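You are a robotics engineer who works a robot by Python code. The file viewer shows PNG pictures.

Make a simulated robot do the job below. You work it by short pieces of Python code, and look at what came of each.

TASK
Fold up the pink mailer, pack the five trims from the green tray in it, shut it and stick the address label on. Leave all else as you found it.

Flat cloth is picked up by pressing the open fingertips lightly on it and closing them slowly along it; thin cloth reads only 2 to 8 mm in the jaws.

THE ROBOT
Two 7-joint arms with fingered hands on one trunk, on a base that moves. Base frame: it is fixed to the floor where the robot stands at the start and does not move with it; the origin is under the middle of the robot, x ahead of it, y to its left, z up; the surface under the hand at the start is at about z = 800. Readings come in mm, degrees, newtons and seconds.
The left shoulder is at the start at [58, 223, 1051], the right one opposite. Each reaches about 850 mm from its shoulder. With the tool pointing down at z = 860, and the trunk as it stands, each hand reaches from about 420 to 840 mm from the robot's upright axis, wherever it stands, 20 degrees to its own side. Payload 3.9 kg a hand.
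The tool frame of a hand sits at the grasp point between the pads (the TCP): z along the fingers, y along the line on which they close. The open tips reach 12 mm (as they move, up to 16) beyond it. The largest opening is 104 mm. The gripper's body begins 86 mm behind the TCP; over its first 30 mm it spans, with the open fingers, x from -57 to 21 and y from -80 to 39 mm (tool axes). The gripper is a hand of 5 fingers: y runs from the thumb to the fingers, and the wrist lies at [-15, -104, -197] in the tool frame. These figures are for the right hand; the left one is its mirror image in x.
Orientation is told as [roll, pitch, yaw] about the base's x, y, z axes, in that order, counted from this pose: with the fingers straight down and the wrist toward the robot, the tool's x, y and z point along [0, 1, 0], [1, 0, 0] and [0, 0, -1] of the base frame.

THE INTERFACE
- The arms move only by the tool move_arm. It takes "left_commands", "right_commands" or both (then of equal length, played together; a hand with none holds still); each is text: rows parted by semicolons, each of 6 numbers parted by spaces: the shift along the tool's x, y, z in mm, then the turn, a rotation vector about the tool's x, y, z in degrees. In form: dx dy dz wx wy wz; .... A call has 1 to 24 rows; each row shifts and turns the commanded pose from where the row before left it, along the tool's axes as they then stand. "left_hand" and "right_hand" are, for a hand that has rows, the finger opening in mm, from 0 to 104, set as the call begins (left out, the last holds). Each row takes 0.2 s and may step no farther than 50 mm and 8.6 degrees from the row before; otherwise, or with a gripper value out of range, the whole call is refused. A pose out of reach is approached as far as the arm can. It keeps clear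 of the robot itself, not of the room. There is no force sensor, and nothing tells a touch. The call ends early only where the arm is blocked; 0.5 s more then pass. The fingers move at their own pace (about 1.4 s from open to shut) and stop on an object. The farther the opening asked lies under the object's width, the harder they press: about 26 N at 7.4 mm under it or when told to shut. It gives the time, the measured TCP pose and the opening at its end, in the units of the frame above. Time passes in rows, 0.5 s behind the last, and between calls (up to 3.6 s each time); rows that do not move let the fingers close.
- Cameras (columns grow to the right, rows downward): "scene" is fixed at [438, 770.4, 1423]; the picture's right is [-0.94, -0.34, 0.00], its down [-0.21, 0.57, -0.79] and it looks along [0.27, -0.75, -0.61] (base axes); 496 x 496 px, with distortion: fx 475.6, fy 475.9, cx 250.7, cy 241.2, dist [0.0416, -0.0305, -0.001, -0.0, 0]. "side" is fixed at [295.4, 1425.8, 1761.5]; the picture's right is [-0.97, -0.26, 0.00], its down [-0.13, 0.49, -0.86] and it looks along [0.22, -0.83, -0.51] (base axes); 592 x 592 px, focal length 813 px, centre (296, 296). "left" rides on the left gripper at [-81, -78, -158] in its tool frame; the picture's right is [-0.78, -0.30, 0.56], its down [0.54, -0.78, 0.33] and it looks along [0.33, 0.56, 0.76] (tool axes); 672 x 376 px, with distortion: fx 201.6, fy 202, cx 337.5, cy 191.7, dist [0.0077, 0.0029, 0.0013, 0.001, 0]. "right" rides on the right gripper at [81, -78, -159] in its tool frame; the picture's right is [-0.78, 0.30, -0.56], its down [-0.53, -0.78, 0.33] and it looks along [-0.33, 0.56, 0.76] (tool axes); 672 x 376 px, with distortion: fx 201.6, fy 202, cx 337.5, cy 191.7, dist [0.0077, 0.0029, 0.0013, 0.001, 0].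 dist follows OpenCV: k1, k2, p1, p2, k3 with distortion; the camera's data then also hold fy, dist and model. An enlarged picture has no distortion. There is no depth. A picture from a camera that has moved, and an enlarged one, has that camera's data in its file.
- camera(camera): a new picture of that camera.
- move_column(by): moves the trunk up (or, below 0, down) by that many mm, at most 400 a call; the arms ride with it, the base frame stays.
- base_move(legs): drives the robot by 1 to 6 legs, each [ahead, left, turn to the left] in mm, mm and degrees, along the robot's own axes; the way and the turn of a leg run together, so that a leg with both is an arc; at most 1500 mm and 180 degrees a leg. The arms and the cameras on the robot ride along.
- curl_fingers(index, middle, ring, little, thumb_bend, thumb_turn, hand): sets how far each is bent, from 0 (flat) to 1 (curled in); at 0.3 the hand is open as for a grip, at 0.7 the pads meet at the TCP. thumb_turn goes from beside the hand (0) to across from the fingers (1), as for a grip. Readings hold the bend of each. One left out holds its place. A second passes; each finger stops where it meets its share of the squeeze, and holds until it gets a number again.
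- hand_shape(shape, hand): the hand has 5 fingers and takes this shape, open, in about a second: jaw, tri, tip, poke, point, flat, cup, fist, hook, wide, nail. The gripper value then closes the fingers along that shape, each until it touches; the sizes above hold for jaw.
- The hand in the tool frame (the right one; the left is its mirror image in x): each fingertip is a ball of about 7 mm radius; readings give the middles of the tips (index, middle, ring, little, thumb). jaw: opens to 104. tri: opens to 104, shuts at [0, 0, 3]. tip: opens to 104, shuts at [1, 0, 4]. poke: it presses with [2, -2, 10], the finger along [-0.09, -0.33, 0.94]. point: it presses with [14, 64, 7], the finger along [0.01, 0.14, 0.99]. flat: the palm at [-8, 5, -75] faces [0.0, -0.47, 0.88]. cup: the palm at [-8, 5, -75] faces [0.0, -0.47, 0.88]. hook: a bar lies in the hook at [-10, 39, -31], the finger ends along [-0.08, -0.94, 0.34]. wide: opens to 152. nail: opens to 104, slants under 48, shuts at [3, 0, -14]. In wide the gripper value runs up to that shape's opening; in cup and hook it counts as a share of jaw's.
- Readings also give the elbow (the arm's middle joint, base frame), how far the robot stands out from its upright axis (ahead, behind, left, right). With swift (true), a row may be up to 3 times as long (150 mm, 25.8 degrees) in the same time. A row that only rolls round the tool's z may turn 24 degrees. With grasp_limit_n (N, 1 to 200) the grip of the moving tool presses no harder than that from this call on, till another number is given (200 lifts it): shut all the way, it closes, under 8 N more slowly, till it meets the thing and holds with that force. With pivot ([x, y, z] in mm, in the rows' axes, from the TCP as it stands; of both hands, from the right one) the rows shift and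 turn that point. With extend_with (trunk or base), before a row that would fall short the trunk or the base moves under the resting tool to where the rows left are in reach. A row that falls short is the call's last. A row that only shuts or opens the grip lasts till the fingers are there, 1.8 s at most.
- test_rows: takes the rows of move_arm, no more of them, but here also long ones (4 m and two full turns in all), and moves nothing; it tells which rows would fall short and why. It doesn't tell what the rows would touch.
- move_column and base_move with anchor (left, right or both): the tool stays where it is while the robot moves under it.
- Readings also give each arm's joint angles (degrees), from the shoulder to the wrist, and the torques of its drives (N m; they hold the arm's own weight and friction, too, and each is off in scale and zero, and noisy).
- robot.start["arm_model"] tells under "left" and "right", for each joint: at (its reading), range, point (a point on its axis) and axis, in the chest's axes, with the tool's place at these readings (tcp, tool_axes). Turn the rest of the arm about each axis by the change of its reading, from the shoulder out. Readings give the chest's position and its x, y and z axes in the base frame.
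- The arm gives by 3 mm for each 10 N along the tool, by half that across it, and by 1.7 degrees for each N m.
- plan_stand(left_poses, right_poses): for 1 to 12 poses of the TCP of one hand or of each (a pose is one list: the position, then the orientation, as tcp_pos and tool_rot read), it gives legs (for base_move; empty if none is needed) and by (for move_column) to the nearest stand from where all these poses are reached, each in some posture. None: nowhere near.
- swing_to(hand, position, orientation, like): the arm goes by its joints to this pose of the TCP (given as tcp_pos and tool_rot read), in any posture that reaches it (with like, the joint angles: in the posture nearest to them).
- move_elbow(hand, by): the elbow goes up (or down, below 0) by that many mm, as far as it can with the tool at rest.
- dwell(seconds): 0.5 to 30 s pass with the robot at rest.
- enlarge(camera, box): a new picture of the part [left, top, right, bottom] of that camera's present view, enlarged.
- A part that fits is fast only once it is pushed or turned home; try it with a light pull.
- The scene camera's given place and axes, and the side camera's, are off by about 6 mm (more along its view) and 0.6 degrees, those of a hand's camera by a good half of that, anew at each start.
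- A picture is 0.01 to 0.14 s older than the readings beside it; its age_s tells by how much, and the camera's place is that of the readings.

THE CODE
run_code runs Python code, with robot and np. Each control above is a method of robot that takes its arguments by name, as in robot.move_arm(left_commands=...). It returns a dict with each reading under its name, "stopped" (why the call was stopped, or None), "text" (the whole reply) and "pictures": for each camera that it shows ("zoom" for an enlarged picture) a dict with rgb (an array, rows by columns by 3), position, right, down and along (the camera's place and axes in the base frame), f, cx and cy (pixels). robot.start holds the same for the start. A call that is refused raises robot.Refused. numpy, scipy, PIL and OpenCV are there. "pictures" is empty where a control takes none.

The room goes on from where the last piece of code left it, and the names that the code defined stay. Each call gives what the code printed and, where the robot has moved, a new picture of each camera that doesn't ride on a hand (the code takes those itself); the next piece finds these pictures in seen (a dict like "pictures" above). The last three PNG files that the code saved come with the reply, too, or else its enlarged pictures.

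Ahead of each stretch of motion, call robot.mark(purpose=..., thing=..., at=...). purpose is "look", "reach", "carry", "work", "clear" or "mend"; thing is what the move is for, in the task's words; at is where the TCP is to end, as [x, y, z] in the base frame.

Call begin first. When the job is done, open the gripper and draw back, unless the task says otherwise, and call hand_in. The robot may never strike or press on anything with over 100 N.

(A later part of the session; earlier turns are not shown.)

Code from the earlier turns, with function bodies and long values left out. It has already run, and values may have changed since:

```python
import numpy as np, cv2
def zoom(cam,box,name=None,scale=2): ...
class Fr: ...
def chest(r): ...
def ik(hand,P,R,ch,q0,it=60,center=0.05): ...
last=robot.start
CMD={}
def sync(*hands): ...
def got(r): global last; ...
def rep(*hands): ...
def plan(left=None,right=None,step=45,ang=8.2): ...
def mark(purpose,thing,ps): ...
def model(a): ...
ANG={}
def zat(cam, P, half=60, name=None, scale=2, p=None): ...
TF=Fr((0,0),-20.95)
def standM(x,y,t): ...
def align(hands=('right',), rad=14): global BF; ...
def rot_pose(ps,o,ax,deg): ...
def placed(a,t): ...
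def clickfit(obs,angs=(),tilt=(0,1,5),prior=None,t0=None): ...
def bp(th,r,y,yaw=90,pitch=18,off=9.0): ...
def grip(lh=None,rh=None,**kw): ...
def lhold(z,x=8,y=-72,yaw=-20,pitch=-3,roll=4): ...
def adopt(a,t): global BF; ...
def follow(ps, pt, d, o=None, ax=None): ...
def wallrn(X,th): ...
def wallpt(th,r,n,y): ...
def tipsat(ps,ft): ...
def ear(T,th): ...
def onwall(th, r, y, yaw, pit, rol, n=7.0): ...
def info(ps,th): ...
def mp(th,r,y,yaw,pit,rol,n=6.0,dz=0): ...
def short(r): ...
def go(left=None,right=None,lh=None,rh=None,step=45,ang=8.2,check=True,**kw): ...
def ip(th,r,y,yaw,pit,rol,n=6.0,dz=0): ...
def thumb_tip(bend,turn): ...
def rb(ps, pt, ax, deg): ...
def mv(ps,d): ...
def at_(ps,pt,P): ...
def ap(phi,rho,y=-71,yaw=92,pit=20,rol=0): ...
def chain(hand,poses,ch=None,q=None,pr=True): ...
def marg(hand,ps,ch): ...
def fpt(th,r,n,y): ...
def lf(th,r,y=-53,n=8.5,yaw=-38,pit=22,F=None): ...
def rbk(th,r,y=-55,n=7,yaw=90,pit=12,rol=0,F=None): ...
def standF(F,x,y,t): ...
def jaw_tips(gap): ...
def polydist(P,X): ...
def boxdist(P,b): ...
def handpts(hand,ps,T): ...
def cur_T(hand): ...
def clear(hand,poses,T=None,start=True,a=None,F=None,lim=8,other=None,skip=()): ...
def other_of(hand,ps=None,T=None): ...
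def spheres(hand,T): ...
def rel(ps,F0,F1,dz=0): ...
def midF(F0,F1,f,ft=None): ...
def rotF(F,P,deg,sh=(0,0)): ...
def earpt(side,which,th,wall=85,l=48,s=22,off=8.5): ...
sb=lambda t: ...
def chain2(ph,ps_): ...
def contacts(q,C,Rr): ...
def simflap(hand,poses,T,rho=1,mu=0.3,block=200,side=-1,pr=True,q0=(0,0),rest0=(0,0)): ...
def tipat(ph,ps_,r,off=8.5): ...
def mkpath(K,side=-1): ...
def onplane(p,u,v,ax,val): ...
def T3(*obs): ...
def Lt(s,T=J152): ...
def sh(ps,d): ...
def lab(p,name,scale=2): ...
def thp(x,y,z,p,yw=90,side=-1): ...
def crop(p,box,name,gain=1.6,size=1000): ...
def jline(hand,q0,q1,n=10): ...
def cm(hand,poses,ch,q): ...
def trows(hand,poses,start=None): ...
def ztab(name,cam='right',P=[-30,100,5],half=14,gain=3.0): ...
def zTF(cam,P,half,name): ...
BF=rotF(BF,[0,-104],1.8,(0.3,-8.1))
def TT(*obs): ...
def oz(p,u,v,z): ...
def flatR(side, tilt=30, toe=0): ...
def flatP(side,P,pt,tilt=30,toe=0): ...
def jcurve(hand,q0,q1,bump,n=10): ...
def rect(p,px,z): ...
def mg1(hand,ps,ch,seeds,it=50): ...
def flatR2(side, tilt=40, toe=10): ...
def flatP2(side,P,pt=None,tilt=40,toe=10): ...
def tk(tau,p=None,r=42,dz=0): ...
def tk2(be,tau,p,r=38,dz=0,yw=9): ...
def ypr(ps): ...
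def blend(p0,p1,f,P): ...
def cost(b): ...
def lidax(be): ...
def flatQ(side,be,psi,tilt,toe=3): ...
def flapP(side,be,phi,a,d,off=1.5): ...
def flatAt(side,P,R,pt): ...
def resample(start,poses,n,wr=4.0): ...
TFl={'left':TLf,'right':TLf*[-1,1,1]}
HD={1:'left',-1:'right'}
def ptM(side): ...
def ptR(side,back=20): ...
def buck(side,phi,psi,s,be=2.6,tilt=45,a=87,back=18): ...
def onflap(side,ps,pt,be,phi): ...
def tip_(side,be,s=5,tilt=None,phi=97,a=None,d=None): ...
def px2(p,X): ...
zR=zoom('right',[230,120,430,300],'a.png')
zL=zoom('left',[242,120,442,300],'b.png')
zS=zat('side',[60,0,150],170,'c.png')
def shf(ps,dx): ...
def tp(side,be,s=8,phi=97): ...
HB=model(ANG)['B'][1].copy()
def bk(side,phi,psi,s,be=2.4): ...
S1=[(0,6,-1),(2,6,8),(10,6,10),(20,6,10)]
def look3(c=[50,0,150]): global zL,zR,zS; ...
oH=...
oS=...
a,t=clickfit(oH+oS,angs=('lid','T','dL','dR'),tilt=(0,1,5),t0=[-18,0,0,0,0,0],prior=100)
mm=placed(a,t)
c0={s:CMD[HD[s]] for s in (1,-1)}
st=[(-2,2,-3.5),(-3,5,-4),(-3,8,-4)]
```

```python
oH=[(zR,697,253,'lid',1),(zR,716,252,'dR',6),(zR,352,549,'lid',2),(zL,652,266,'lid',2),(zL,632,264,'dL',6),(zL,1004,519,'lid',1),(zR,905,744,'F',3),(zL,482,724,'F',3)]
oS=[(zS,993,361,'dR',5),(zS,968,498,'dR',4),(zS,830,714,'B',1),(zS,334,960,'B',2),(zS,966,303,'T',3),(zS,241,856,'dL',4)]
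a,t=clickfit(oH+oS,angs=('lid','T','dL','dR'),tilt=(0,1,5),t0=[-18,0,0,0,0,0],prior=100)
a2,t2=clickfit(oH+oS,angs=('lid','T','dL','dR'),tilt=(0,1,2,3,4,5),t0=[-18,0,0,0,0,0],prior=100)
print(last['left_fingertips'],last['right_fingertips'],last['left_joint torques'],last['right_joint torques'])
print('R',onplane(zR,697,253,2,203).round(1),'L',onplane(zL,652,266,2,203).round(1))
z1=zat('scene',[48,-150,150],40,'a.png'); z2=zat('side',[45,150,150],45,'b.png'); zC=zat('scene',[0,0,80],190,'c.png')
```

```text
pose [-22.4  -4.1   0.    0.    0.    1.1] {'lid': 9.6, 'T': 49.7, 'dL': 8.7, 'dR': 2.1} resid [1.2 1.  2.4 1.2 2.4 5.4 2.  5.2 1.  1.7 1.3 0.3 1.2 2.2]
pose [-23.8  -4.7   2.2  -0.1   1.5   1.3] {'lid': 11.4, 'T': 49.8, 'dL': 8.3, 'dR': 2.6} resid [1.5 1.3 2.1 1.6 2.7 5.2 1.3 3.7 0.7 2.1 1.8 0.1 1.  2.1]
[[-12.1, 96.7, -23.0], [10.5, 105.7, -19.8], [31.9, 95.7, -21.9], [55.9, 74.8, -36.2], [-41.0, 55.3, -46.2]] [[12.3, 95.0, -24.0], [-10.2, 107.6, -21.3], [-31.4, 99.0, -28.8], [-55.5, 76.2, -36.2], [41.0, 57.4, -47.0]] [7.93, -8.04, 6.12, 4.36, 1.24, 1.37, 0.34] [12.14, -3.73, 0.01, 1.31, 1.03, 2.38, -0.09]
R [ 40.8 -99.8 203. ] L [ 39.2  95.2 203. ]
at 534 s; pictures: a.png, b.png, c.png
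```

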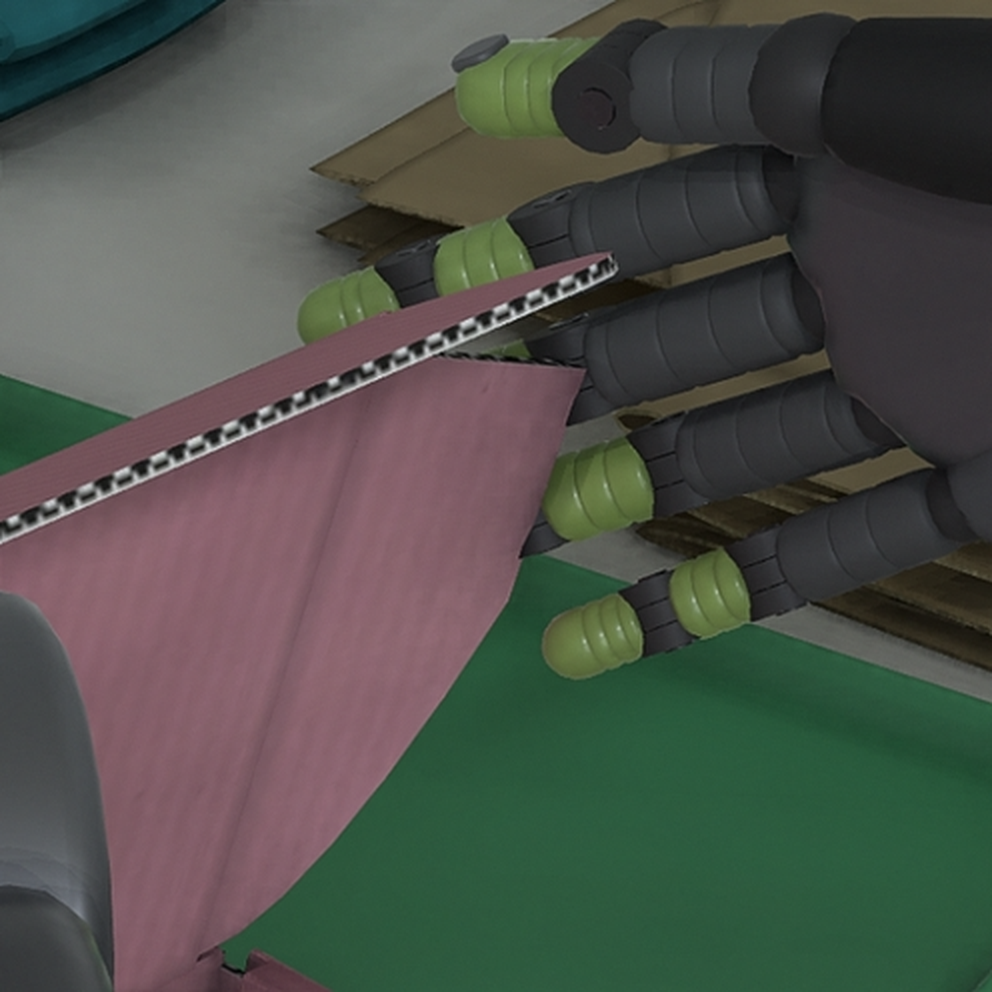

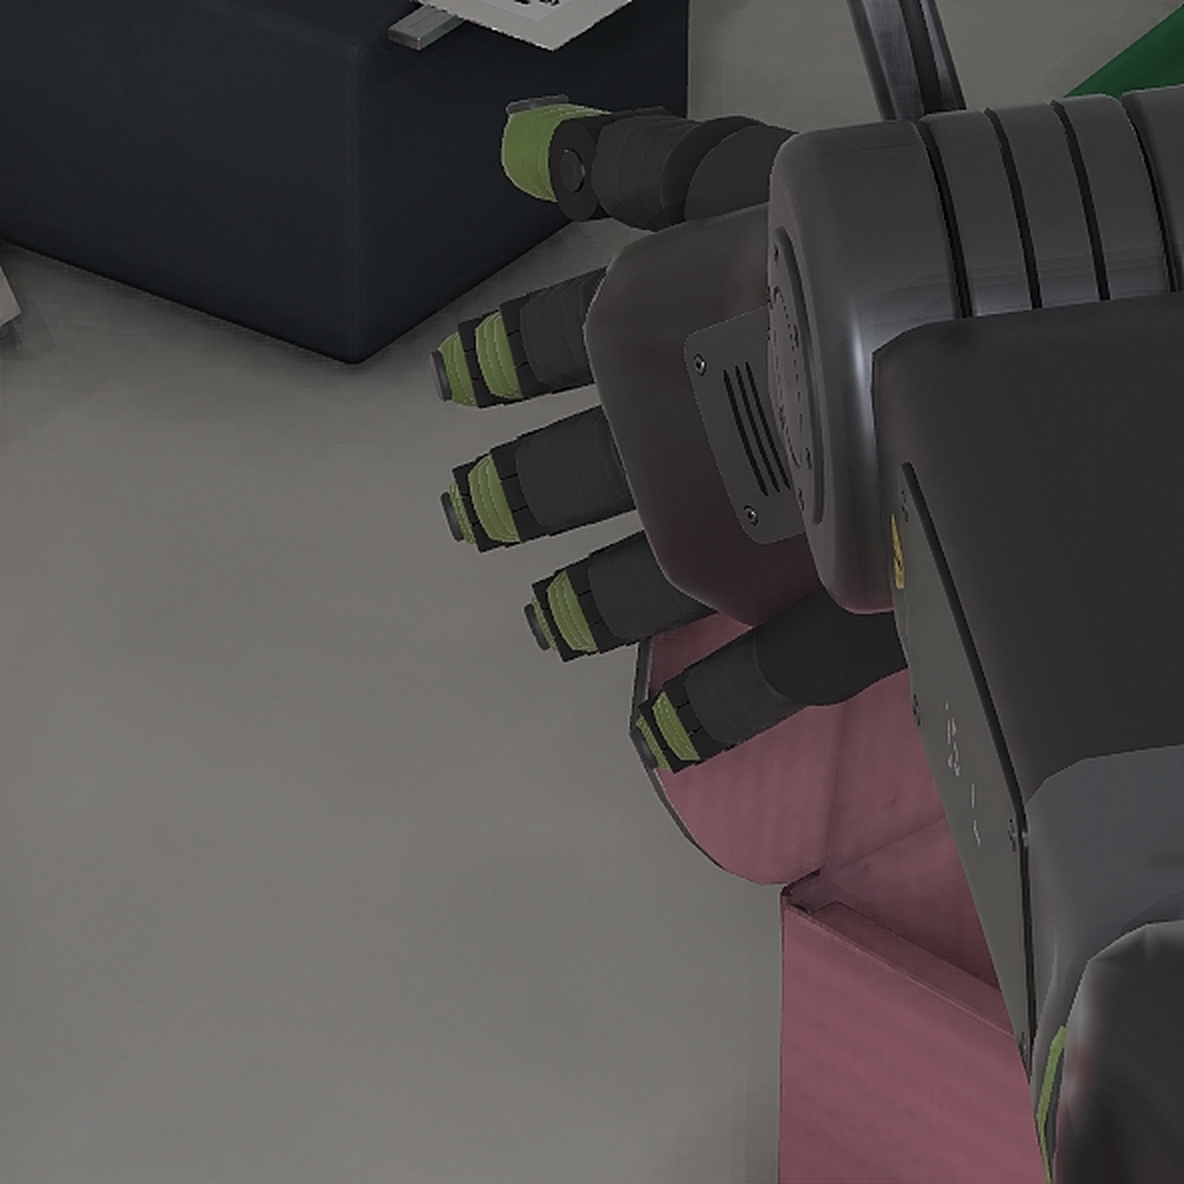

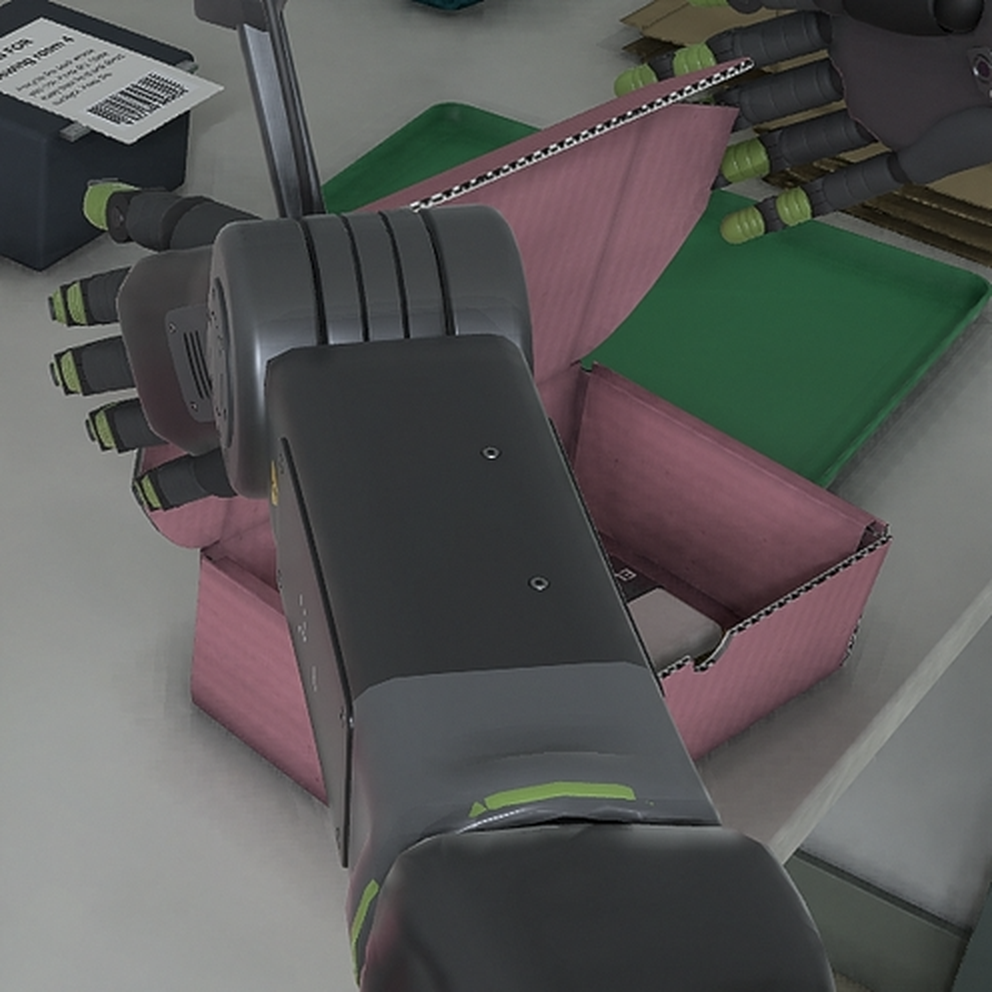

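```python
a_=dict(a); a_.update(lid=7.4,dL=2,dR=1.5,T=52)
BF0=BF; adopt(a_,np.array([-22.4,-3,0,0,0,1.0])); HB=model(ANG)['B'][1].copy(); HB[1]=0
def pinchF(side,be,phi,hh,dip,a=98,d=38,F=None,dy=0):
    F=F or BF; A_,D_=lidax(be); o=np.array([0,side,0.]); r=np.radians(hh); e=np.sin(r)*D_+np.cos(r)*o; y=-np.cos(r)*D_+np.sin(r)*o
    dl=np.radians(dip); z=-e*np.cos(dl)-A_*np.sin(dl); R=F.R@np.c_[np.cross(y,z),y,z]
    return F.w(flapP(side,be,phi,a,d,off=0)+[0,-side*dy,0])-R@np.array([0,0,3.]),R
def frameTF(u,v,th): p=TF.w([u,v,0]); return Fr(p[:2],TF.th+th)
print(TF.l(BF.c),BF.th-TF.th)
for tgt in ((490,160,-3),(490,150,4),(520,150,0)):
  F1=frameTF(*tgt); print(tgt)
  for dip in (10,25):
    for s in (1,-1):
        ps=[pinchF(s,2.6,2,20,dip),pinchF(s,2.6,50,42,dip,F=midF(BF,F1,0.5)),pinchF(s,2.6,97,64,dip,F=F1),pinchF(s,22,97,64,dip+14,F=F1),pinchF(s,42,97,64,dip+28,F=F1)]
        q=np.array(last[HD[s]+'_joint angles']); o=[]
        for p in ps:
            q,e,mg,pts=ik(HD[s],*p,chest(last),q,it=50,center=0.04); o.append(round(mg-5*e))
        print('  ',dip,HD[s],o,q.round(),TF.l(pts[3]).round())
for aa,dd in ((98,38),(90,42),(85,35)):
 for be,dip in ((2.6,10),(2.6,25),(35,25),(35,35),(35,45),(45,35),(45,45),(45,55)):
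    a3=dict(ANG); a3.update(lid=be+4.8,dL=97,dR=97); print(aa,dd,be,dip,end=''); clear('right',[pinchF(-1,be,97,64,dip,aa,dd)],T=3,start=None,a=a3,lim=15,skip=('dR','base'))
```

```text
BF [467.1   1.3 799. ] -33.3 TF [435.7 168.2   0. ]
[435.7 168.2   0. ] -12.319050534551206
(490, 160, -3)
   10 left [43, 22, 20, 20, 24] [ -2.   3. -20. 118. -80. -35. 148.] [-15. 354. -15.]
   10 right [16, 16, 19, 22, 21] [ 12.   4. -47. 108. -85. -64. 151.] [  49. -114.  -11.]
   25 left [39, 19, 19, 16, 20] [  3.   5. -26. 124. -60. -54. 119.] [ 15. 365. -16.]
   25 right [13, 14, 18, 20, 22] [ 13.  -1. -46. 113. -74. -72. 127.] [ 55. -83. -10.]
(490, 150, 4)
   10 left [43, 19, 21, 21, 22] [  3.   8. -33. 116. -84. -55. 150.] [ 13. 380. -15.]
   10 right [16, 18, 21, 22, 22] [  8.   5. -38. 111. -82. -49. 150.] [  26. -117.  -14.]
   25 left [39, 16, 19, 17, 22] [  5.   4. -34. 122. -70. -65. 124.] [ 27. 353. -16.]
   25 right [13, 15, 22, 24, 25] [ 11.   2. -40. 117. -65. -62. 124.] [  45. -102.  -12.]
(520, 150, 0)
   10 left [43, 24, 23, 23, 23] [  5.   5. -26. 112. -81. -44. 149.] [ 25. 361. -16.]
   10 right [16, 19, 20, 22, 20] [ 13.   4. -40. 105. -82. -55. 152.] [  58. -112.  -10.]
   25 left [39, 21, 25, 22, 26] [  9.   4. -29. 118. -63. -59. 122.] [ 49. 356. -14.]
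   25 right [13, 17, 21, 22, 23] [ 16.   0. -41. 111. -67. -66. 127.] [ 73. -93.  -6.]
98 38 2.6 10  r 0 [ 29. -94. 166.] {}
98 38 2.6 25  r 0 [ 30. -94. 167.] {}
98 38 35 25  r 0 [-16. -94. 128.] {'F': (4, 'palm'), 'eFR': (5, 'palm'), 'oR': (4, 'palm'), 'iR': (11, 'palm')}
98 38 35 35  r 0 [-16. -93. 128.] {'oR': (14, 'palm')}
98 38 35 45  r 0 [-16. -93. 129.] {}
98 38 45 35  r 0 [-25. -93. 112.] {'F': (9, 'palm'), 'eFR': (9, 'little'), 'oR': (3, 'little'), 'iR': (9, 'little')}
98 38 45 45  r 0 [-25. -93. 112.] {'F': (14, 'palm'), 'eFR': (10, 'little'), 'oR': (5, 'little'), 'iR': (11, 'little')}
98 38 45 55  r 0 [-25. -93. 113.] {'eFR': (13, 'little'), 'oR': (8, 'little'), 'iR': (14, 'little')}
90 42 2.6 10  r 0 [ 26. -93. 158.] {}
90 42 2.6 25  r 0 [ 26. -93. 158.] {}
90 42 35 25  r 0 [-14. -93. 119.] {'F': (3, 'palm'), 'eFR': (3, 'palm'), 'oR': (1, 'palm'), 'iR': (9, 'little')}
90 42 35 35  r 0 [-14. -93. 119.] {'F': (10, 'palm'), 'eFR': (11, 'palm'), 'oR': (7, 'little'), 'iR': (12, 'little')}
90 42 35 45  r 0 [-14. -93. 120.] {'oR': (11, 'little')}
90 42 45 35  r 0 [-22. -93. 103.] {'F': (7, 'palm'), 'eFR': (6, 'little'), 'oR': (1, 'little'), 'iR': (4, 'ring')}
90 42 45 45  r 0 [-22. -93. 104.] {'F': (11, 'palm'), 'eFR': (8, 'little'), 'oR': (3, 'ring'), 'iR': (5, 'ring')}
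90 42 45 55  r 0 [-22. -93. 104.] {'eFR': (9, 'little'), 'oR': (4, 'ring'), 'iR': (7, 'ring')}
85 35 2.6 10  r 0 [ 33. -94. 153.] {}
85 35 2.6 25  r 0 [ 33. -94. 154.] {}
85 35 35 25  r 0 [ -6. -94. 119.] {'F': (-3, 'palm'), 'eFR': (-3, 'palm'), 'oR': (-4, 'palm'), 'iR': (4, 'palm')}
85 35 35 35  r 0 [ -6. -94. 119.] {'F': (5, 'palm'), 'eFR': (5, 'palm'), 'oR': (5, 'palm'), 'iR': (12, 'palm')}
85 35 35 45  r 0 [ -6. -94. 120.] {'oR': (12, 'little')}
85 35 45 35  r 0 [-13. -94. 104.] {'F': (3, 'palm'), 'eFR': (3, 'palm'), 'oR': (1, 'palm'), 'iR': (6, 'ring')}
85 35 45 45  r 0 [-13. -94. 105.] {'F': (7, 'palm'), 'eFR': (7, 'palm'), 'oR': (4, 'little'), 'iR': (7, 'ring')}
85 35 45 55  r 0 [-13. -93. 105.] {'F': (11, 'palm'), 'eFR': (11, 'little'), 'oR': (6, 'little'), 'iR': (9, 'ring')}
at 534 s; pictures: none, as the robot has not moved
```

```python
g0={s:pinchF(s,2.6,2,20,30) for s in (1,-1)}
pre={s:sh(g0[s],[0,s*52,6]) for s in (1,-1)}
o1={s:(CMD[HD[s]][0]+BF.R@np.array([0,s*22,3]),CMD[HD[s]][1]) for s in (1,-1)}
o2={s:sh(o1[s],[0,s*30,0]) for s in (1,-1)}
for s in (1,-1):
    print(BF.l(o2[s][0]).round(),ypr(o2[s]),BF.l(pre[s][0]).round(),ypr(pre[s])); chain(HD[s],[o2[s],pre[s],g0[s]])
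    clear(HD[s],[pre[s]],T=TFl['right'],start=o2[s],lim=30); clear(HD[s],[pre[s]],T=104,start=None,lim=30); clear(HD[s],[g0[s]],T=46,start=pre[s],lim=30)
mark('mend','dust flaps of the pink mailer',pre[-1])
ok=go(left=[o1[1],o2[1],pre[1]],right=[o1[-1],o2[-1],pre[-1]],step=[9,20,30],check=False); 
if ok:
    got(robot.hand_shape(shape='jaw',hand='left')); got(robot.hand_shape(shape='jaw',hand='right'))
rep()
zR=zoom('right',[200,100,460,330],'a.png'); zL=zoom('left',[212,100,472,330],'b.png'); zS=zat('side',[50,0,150],190,'c.png')
```

```text
[ 36. 135. 208.] [ 23. -31. -73.] [ 67. 189. 175.] [ 20.   2. -61.]
l tcp [ 36. 135. 208.] wrist [-100.  287.  298.] elb [-382.  400.  282.] [ 81.  69. -74. 107. 106. -36.  84.] e 0.0 mg 37
l tcp [ 67. 189. 175.] wrist [-95. 321. 253.] elb [-389.  397.  249.] [ 65.  68. -62. 100. 102. -25.  44.] e 0.0 mg 44
l tcp [ 67. 137. 169.] wrist [-95. 269. 247.] elb [-372.  392.  243.] [ 66.  65. -65. 106.  80. -23.  67.] e 0.0 mg 38
  l 0 [ 67. 189. 175.] {}
  l 0 [ 67. 189. 175.] {}
  l 0 [ 67. 137. 169.] {'dL': (17, 'ring')}
[  33. -130.  208.] [-25. -31.  73.] [  67. -189.  175.] [-20.   2.  61.]
r tcp [  33. -130.  208.] wrist [-109. -277.  298.] elb [-188. -436.   52.] [ 34.  21. -19. 136.  29. -91. 124.] e 0.0 mg 8
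r tcp [  67. -189.  175.] wrist [ -95. -321.  253.] elb [-228. -521.   67.] [ 25.  36. -17. 134.  23. -68.  95.] e 0.0 mg 10
r tcp [  67. -137.  169.] wrist [ -95. -269.  247.] elb [-212. -464.   46.] [ 29.  26. -24. 131.  14. -72.  95.] e 0.0 mg 13
  r 0 [  67. -189.  175.] {}
  r 0 [  67. -189.  175.] {}
  r 0 [  67. -137.  169.] {'dR': (16, 'ring')}
left t 538.1 box [ 67.3 189.2 174.7] ypr [ 20.    2.4 -60.6] err [-0.1 -0.3  0.1] 0.3 gap 99.7 bend [0.3, 0.3, 0.3, 0.31, 0.14, 0.97]
   tips [124.3 203.9 180.9] [122.7 211.  165.7] [119.8 222.4 154.4] [108.9 244.  149.1] [ 10.9 167.8 171.6] 
   q [ 80.2  70.7 -81.4 100.8 111.  -18.9  40.2] elb [-388.8  400.5  281.4]
right t 538.1 box [  67.4 -192.2  174.8] ypr [-19.9   2.3  60.9] err [-0.  -2.8  0.2] 0.2 gap 97.0 bend [0.3, 0.29, 0.28, 0.23, 0.32, 0.87]
   tips [ 124.6 -207.3  181.7] [ 124.  -215.5  166.9] [ 121.9 -227.3  153.8] [ 111.4 -251.8  149.6] [  19.5 -167.3  179.1] 
   q [ 26.7  39.3 -19.8 134.4  23.4 -67.1  99. ] elb [-227.2 -535.8   77.9]
at 538 s; pictures: scene, side, a.png, b.png, c.png
```

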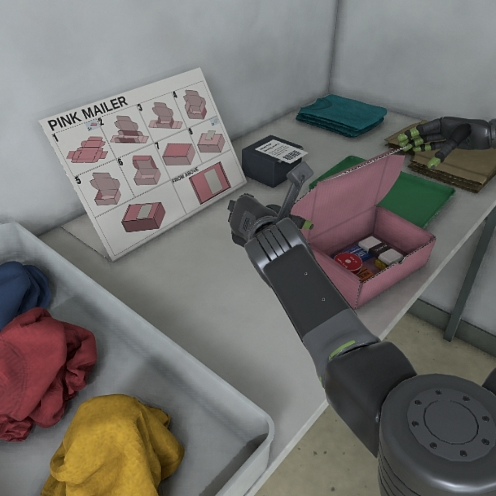

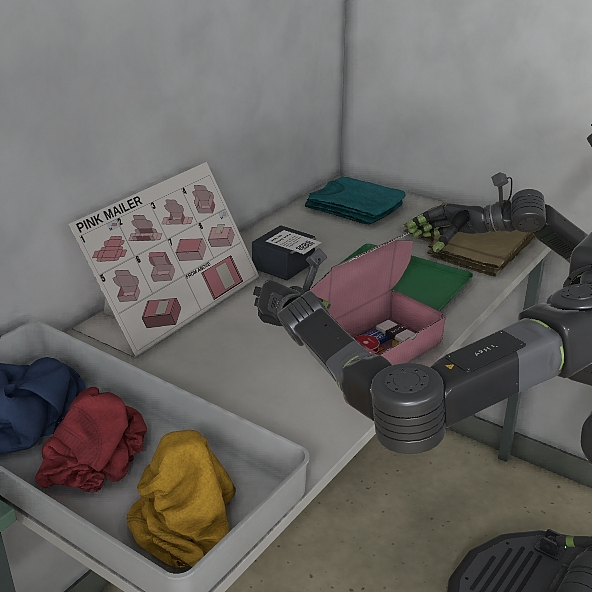

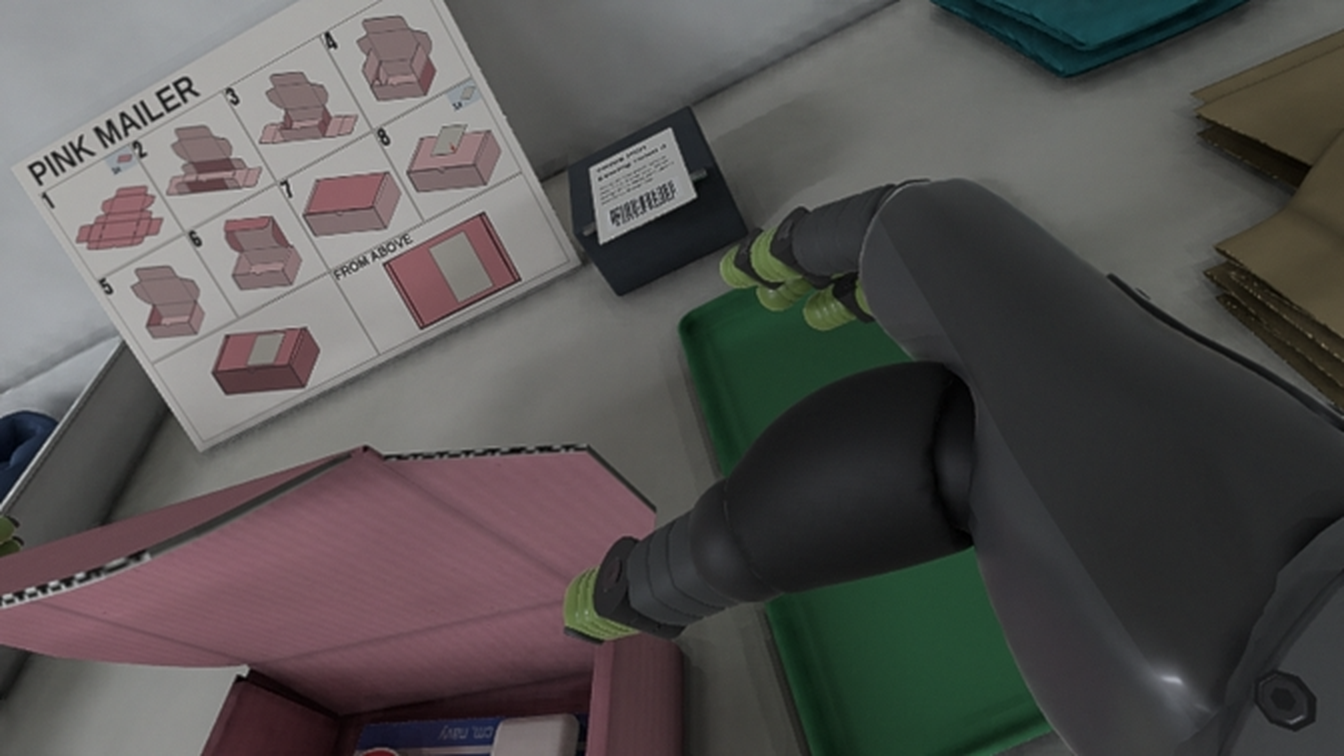

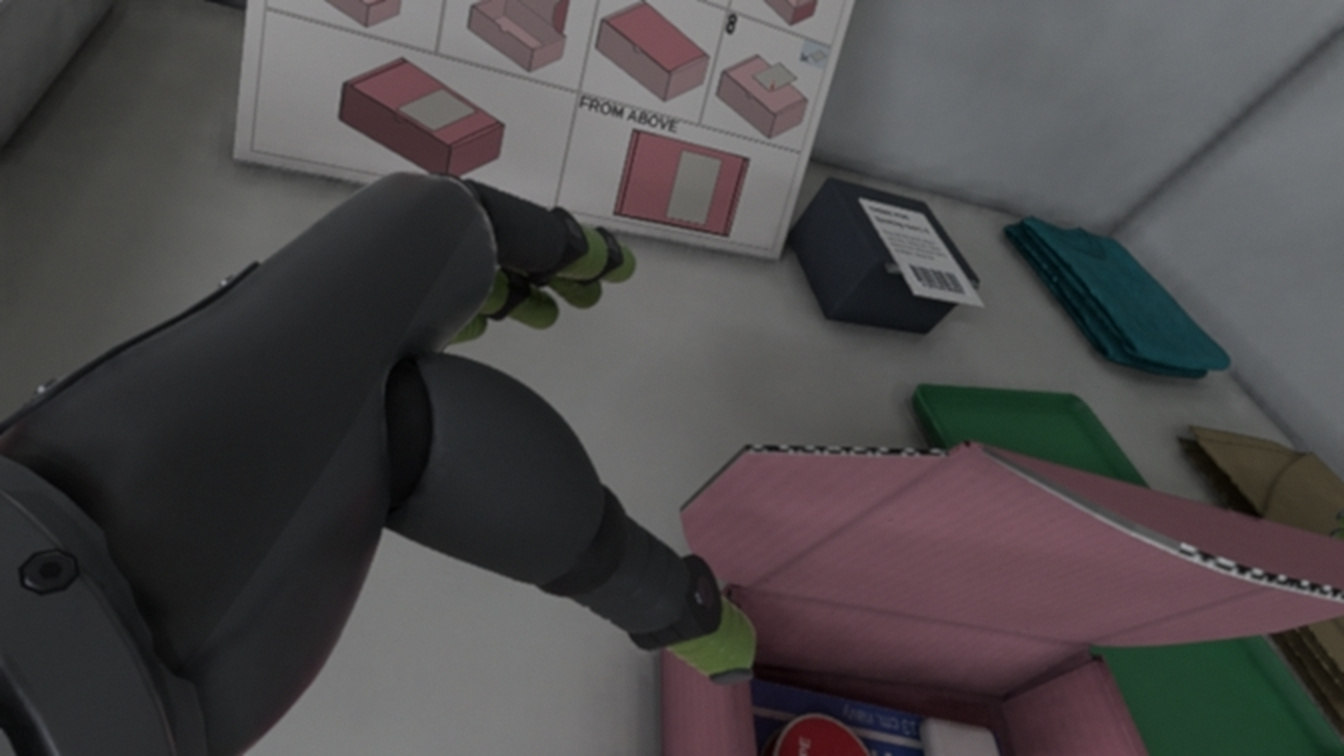

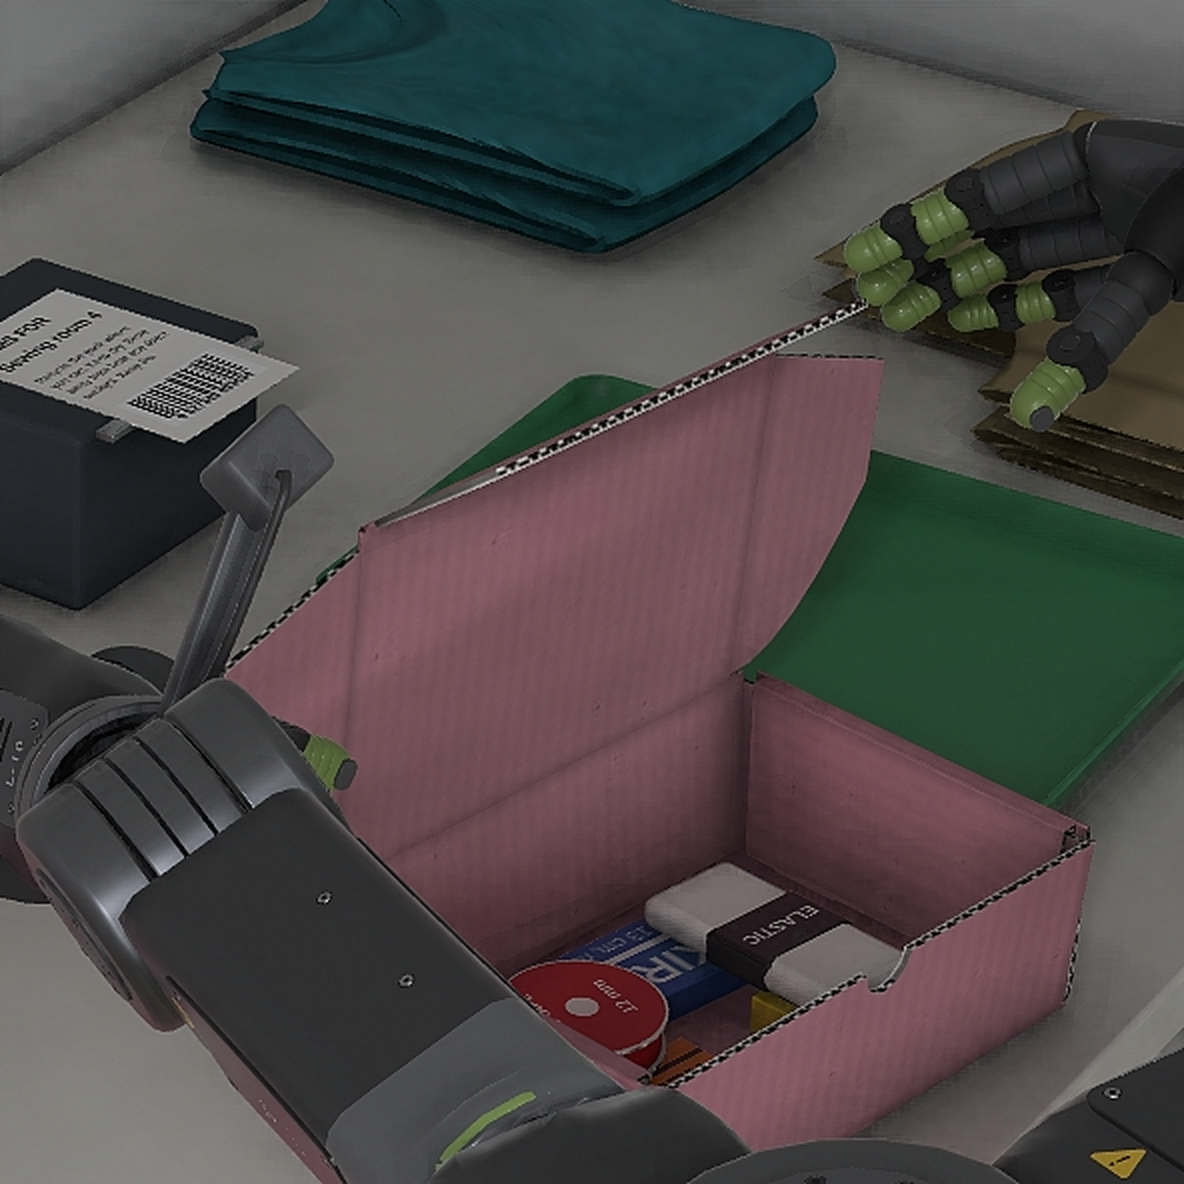

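```python
oR_=[(zR,365,448,'lid',1),(zR,384,456,'dR',6),(zR,587,447,'dR',5),(zR,654,511,'dR',4),(zR,245,668,'B',2)]
oL_=[(zL,967,443,'lid',2),(zL,946,453,'dL',6),(zL,750,447,'dL',5),(zL,683,511,'dL',4),(zL,1092,650,'B',1),(zL,730,590,'B',2)]
oS=[(zS,364,529,'lid',2),(zS,228,670,'dL',5),(zS,883,360,'dR',5),(zS,865,483,'dR',4),(zS,747,677,'B',1),(zS,1093,842,'F',1),(zS,1063,1005,'F',0),(zS,518,468,'T',4)]
a,t=clickfit(oR_+oL_+oS,angs=('lid','T','dL','dR'),tilt=(0,1,5),prior=100); adopt(a,t); HB=model(ANG)['B'][1].copy(); HB[1]=0
for o in (oR_[:4],oL_[:4]): clickfit(o,tilt=(0,1)); clickfit(o,tilt=(0,1,2))
F1=frameTF(505,152,0)
def fold(side,phi,be=2.6,dip=30,hh=None,f=None,dy=0):
    f=np.clip((phi-20)/77,0,1) if f is None else f
    return pinchF(side,be,phi,20+0.45*phi if hh is None else hh,dip,F=midF(BF,F1,f),dy=dy)
for s in (1,-1):
    P_=[fold(s,2)]+[fold(s,p) for p in range(12,98,10)]+[fold(s,97)]+[fold(s,97,be=b,dip=30+15*b/42) for b in (12,22,32,42)]
    print([TF.l(p[0]).round().tolist() for p in P_[::2]])
    P_=plan(*((P_,None) if s>0 else (None,P_)),45,8.2)[HD[s]]; print(len(P_)); r=trows(HD[s],P_[:24])
```

```text
pose [-0.4 -1.3  0.   0.   0.   0.5] {'lid': 7.3, 'T': 54.2, 'dL': 0.3, 'dR': 2.2} resid [1.7 0.7 1.  1.3 1.6 1.4 2.2 1.4 0.6 4.3 2.6 4.6 6.6 1.2 1.6 1.3 2.2 3.4 1.9]
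BF [466.    0.3 799. ] -32.7 TF [435.1 166.9   0. ]
pose [-0.   0.7  0.   0.   0.   0. ] {} resid [1.5 0.9 0.6 0.9]
pose [ 1.5  2.4 -2.   0.   0.   0. ] {} resid [1.3 0.4 0.7 0.7]
pose [ 1.4 -0.2  0.   0.   0.   0. ] {} resid [0.6 1.2 1.  0.9]
pose [ 1.3 -0.1  0.1  0.   0.   0. ] {} resid [0.6 1.2 1.  0.9]
[[529.0, 288.0, 169.0], [517.0, 288.0, 168.0], [516.0, 282.0, 167.0], [518.0, 272.0, 167.0], [525.0, 257.0, 167.0], [535.0, 246.0, 167.0], [505.0, 245.0, 147.0], [483.0, 245.0, 117.0]]
16
every row is in reach
left fingertips at the last pose, as now bent (base frame): [[577.0, 95.0, 940.0], [579.0, 100.0, 923.0], [579.0, 108.0, 909.0], [564.0, 122.0, 895.0], [501.0, 13.0, 899.0]]
[[473.0, 19.0, 169.0], [463.0, 24.0, 168.0], [479.0, 31.0, 167.0], [496.0, 40.0, 167.0], [517.0, 50.0, 167.0], [535.0, 58.0, 167.0], [505.0, 59.0, 147.0], [483.0, 59.0, 117.0]]
16
every row is in reach
right fingertips at the last pose, as now bent (base frame): [[474.0, -174.0, 938.0], [472.0, -179.0, 924.0], [467.0, -185.0, 907.0], [446.0, -186.0, 893.0], [474.0, -63.0, 901.0]]
at 538 s; pictures: scene, side
```

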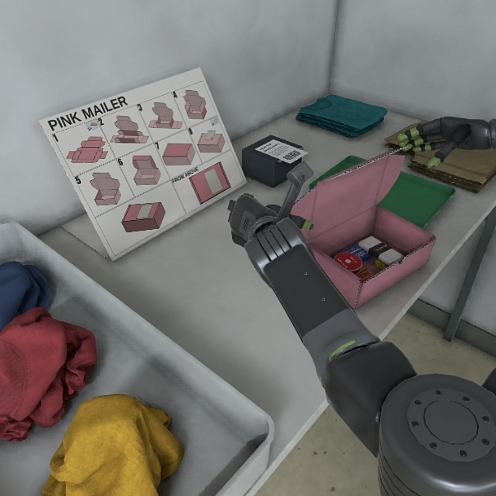

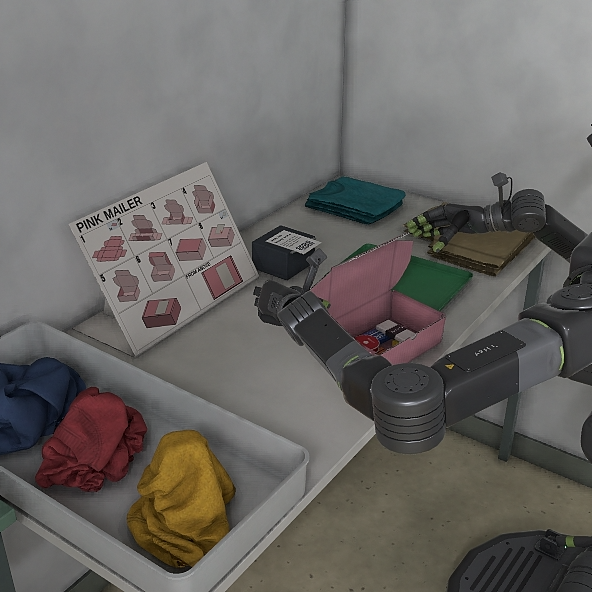

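```python
sync('left','right')
mark('reach','dust flaps of the pink mailer',fold(-1,2))
ok=go(left=[sh(fold(1,2),[0,20,1]),fold(1,2)],right=[sh(fold(-1,2),[0,-20,1]),fold(-1,2)],lh=40,rh=40,step=[12,8],check=False); rep()
def look4(c=[40,0,150]):
    global zR,zL,zS
    zR=zoom('right',[190,110,450,350],'a.png'); zL=zoom('left',[222,110,482,350],'b.png'); zS=zat('side',c,190,'c.png')
look4()
```

```text
left t 540.6 box [ 67.1 136.3 168. ] ypr [ 20.8   2.4 -60.8] err [-0.3 -1.1 -0.6] 0.2 gap 41.0 bend [0.55, 0.55, 0.54, 0.54, 0.54, 1.0]
   tips [ 94.1 139.7 172. ] [ 92.  147.2 157.4] [ 89.7 158.5 145.2] [ 85.1 176.7 137.9] [ 41.8 124.1 166.6] 
   q [ 84.9  67.7 -89.4 108.2  71.6 -14.3  82. ] elb [-367.1  400.8  285.6]
right t 540.6 box [  67.5 -137.4  166.8] ypr [-21.    2.1  60.9] err [ 0.1  0.1 -1.8] 0.3 gap 39.8 bend [0.55, 0.54, 0.54, 0.55, 0.55, 1.0]
   tips [  95.2 -141.2  171.1] [  92.  -149.2  156. ] [  89.2 -159.7  144.6] [  85.8 -177.5  137.1] [  42.7 -124.9  164.3] 
   q [ 30.7  29.2 -28.1 131.5  13.1 -71.8  99.8] elb [-207.6 -477.5   57.9]
at 541 s; pictures: scene, side, a.png, b.png, c.png
```

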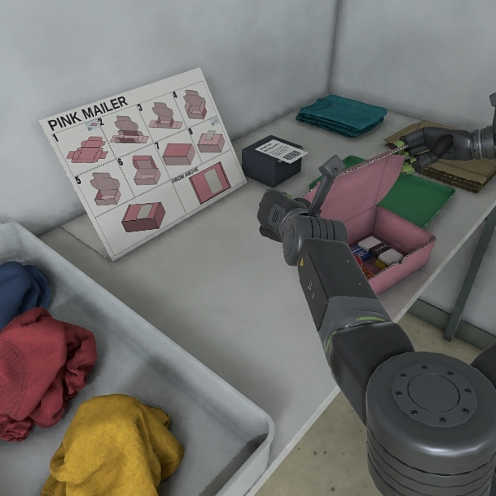

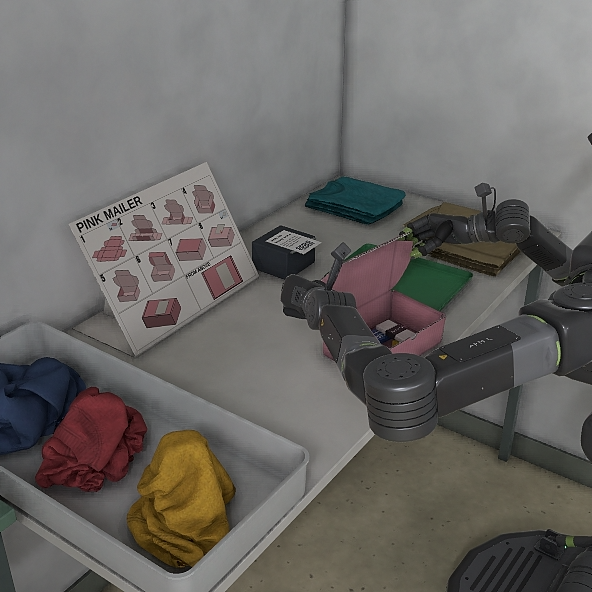

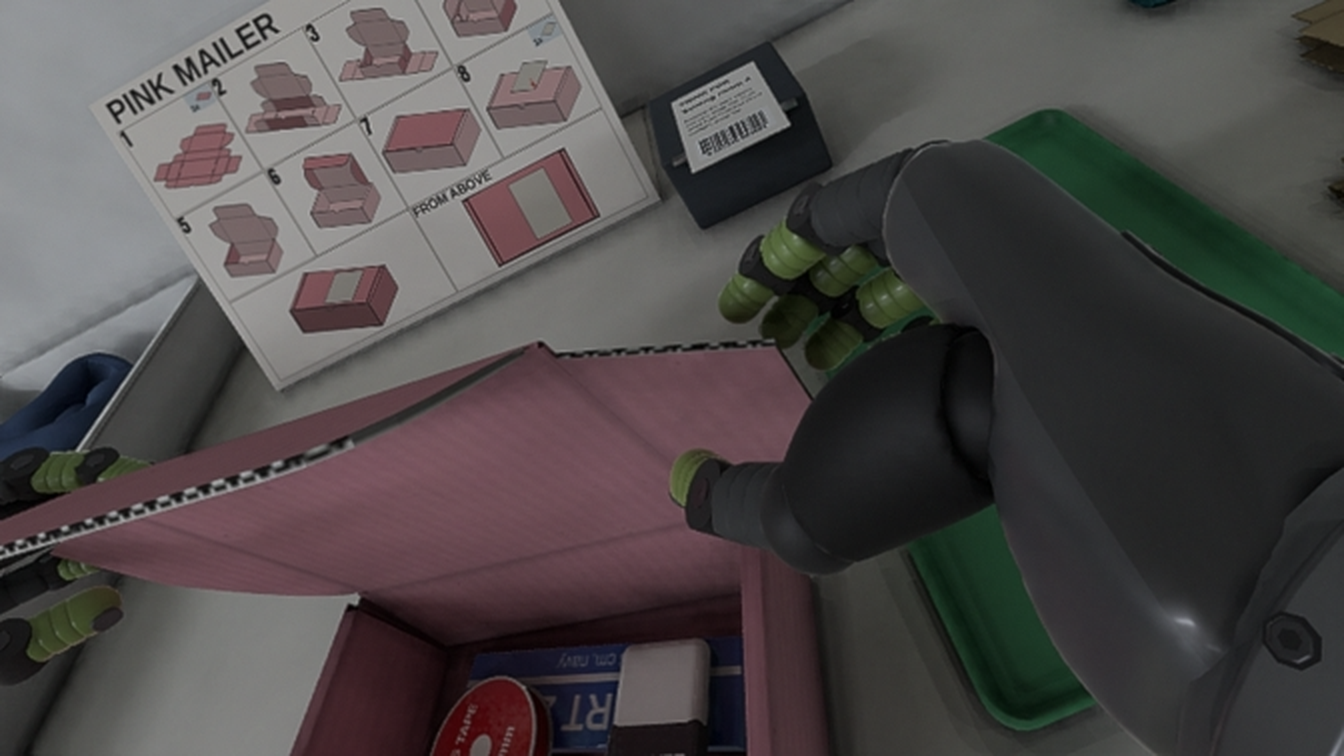

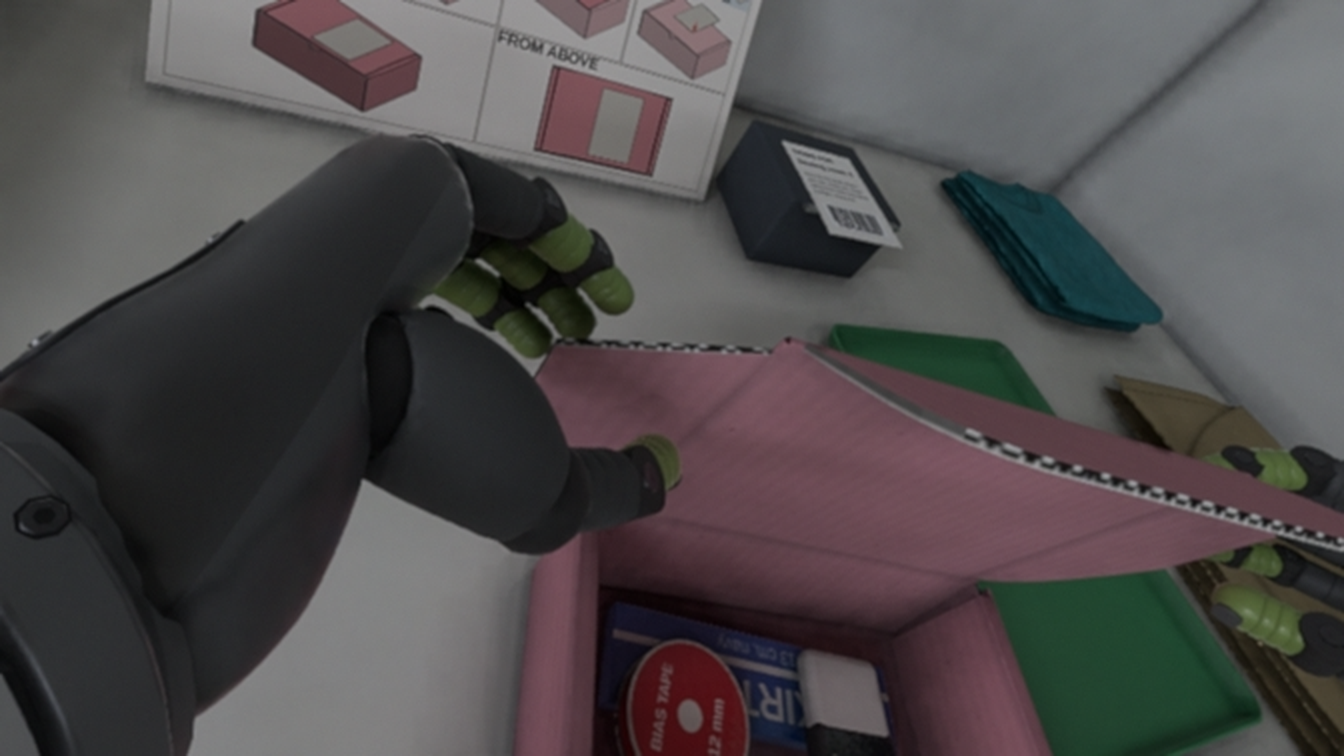

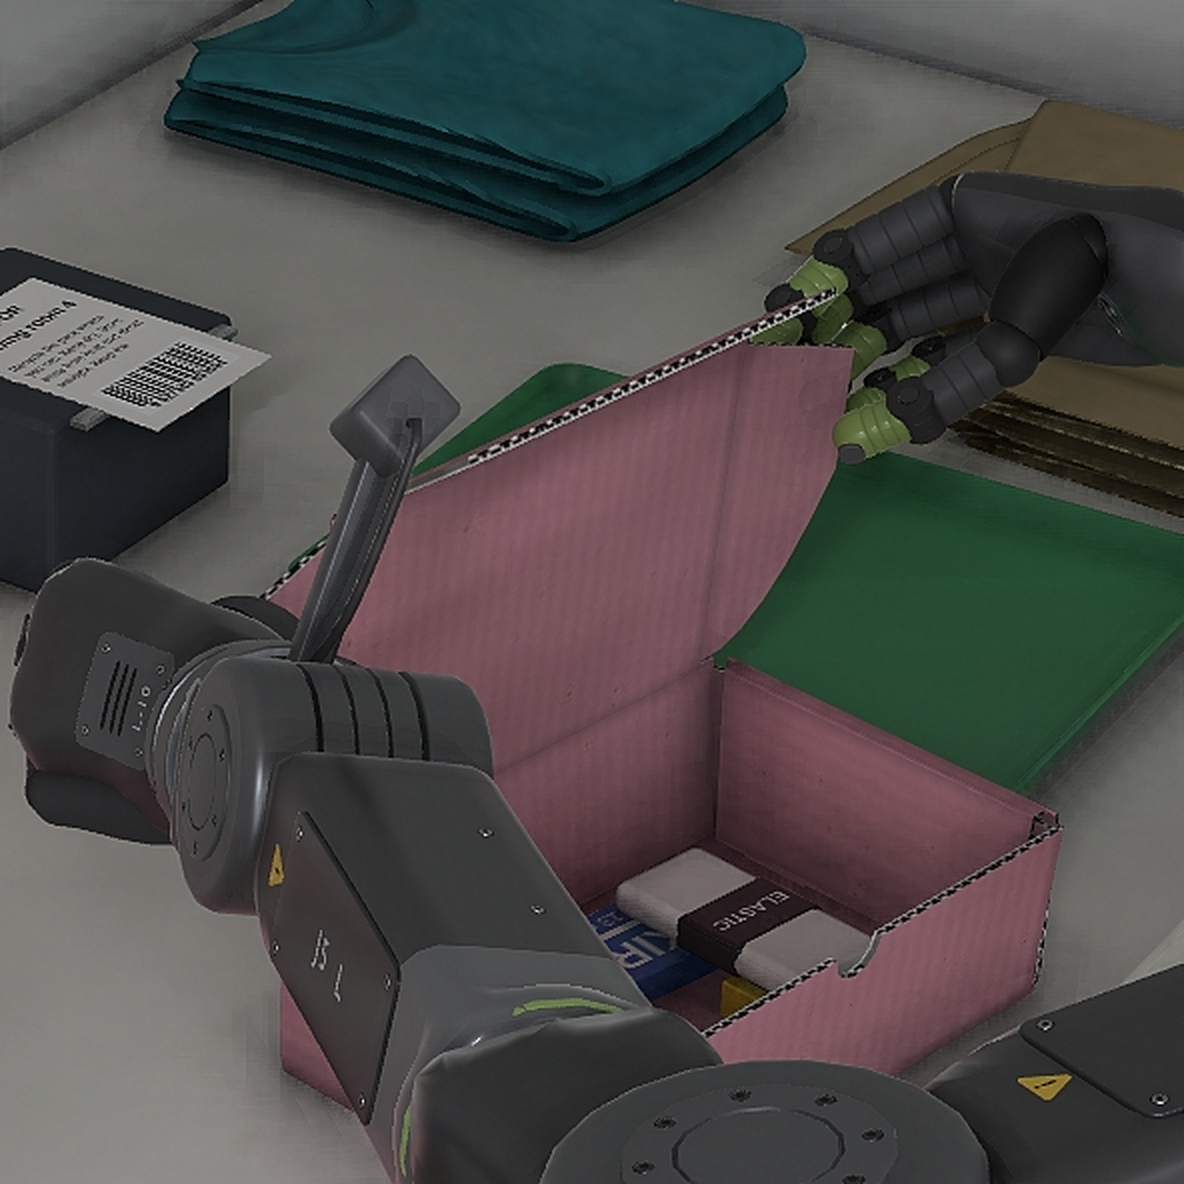

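```python
mark('work','dust flaps of the pink mailer',fold(-1,97))
grip(lh=0,rh=0,grasp_limit_n=16); rep()
ph=(12,22,32,42)
ok=go(left=[fold(1,p,dy=2) for p in ph],right=[fold(-1,p,dy=2) for p in ph],step=9,check=False); rep()
look4()
```

```text
left t 543.2 box [ 68.  135.7 167.8] ypr [ 20.7   2.5 -60.8] err [ 0.6 -1.7 -0.8] 0.2 gap 1.0 bend [0.71, 0.7, 0.69, 0.72, 0.68, 1.0]
   tips [ 73.9 131.4 171.8] [ 73.5 140.1 156.2] [ 72.5 152.6 143.2] [ 60.4 167.2 135.5] [ 60.8 131.4 167.1] 
   q [ 84.9  67.7 -89.4 108.2  71.5 -14.3  82. ] elb [-367.1  400.8  285.6]
right t 543.2 box [  67.7 -136.9  166.5] ypr [-20.9   2.2  60.8] err [ 0.3  0.5 -2.1] 0.3 gap 3.0 bend [0.71, 0.69, 0.66, 0.71, 0.69, 1.0]
   tips [  75.3 -133.   171.4] [  75.9 -142.3  155.3] [  74.9 -155.4  143. ] [  62.5 -168.3  135.2] [  62.9 -132.8  166.1] 
   q [ 30.7  29.1 -28.2 131.5  13.  -71.8  99.7] elb [-207.5 -481.3   59.3]
left t 544.5 box [ 55.4 132.8 168.7] ypr [ 42.8   2.1 -61.8] err [-0.2  5.3  1.3] 0.6 gap 1.1 bend [0.71, 0.7, 0.7, 0.72, 0.69, 1.0]
   tips [ 62.4 131.4 173.3] [ 59.6 137.7 158.5] [ 52.8 148.2 145.7] [ 36.7 158.5 135.8] [ 51.1 127.2 166.9] 
   q [ 63.6  65.6 -66.5 124.6  19.  -45.3 134.5] elb [-369.8  393.6  239.1]
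right t 544.5 box [  71.  -124.8  167.9] ypr [-36.3   2.4  61.6] err [ 0.6 -2.2  0.5] 0.8 gap 3.5 bend [0.7, 0.69, 0.68, 0.71, 0.69, 1.0]
   tips [  80.1 -124.1  170.4] [  77.6 -132.1  156.7] [  73.4 -144.2  144. ] [  57.9 -153.5  136.2] [  67.4 -121.7  166.9] 
   q [ 32.1  18.  -35.4 131.4 -10.3 -85.9 107.4] elb [-203.8 -413.    39.1]
at 545 s; pictures: scene, side, a.png, b.png, c.png
```

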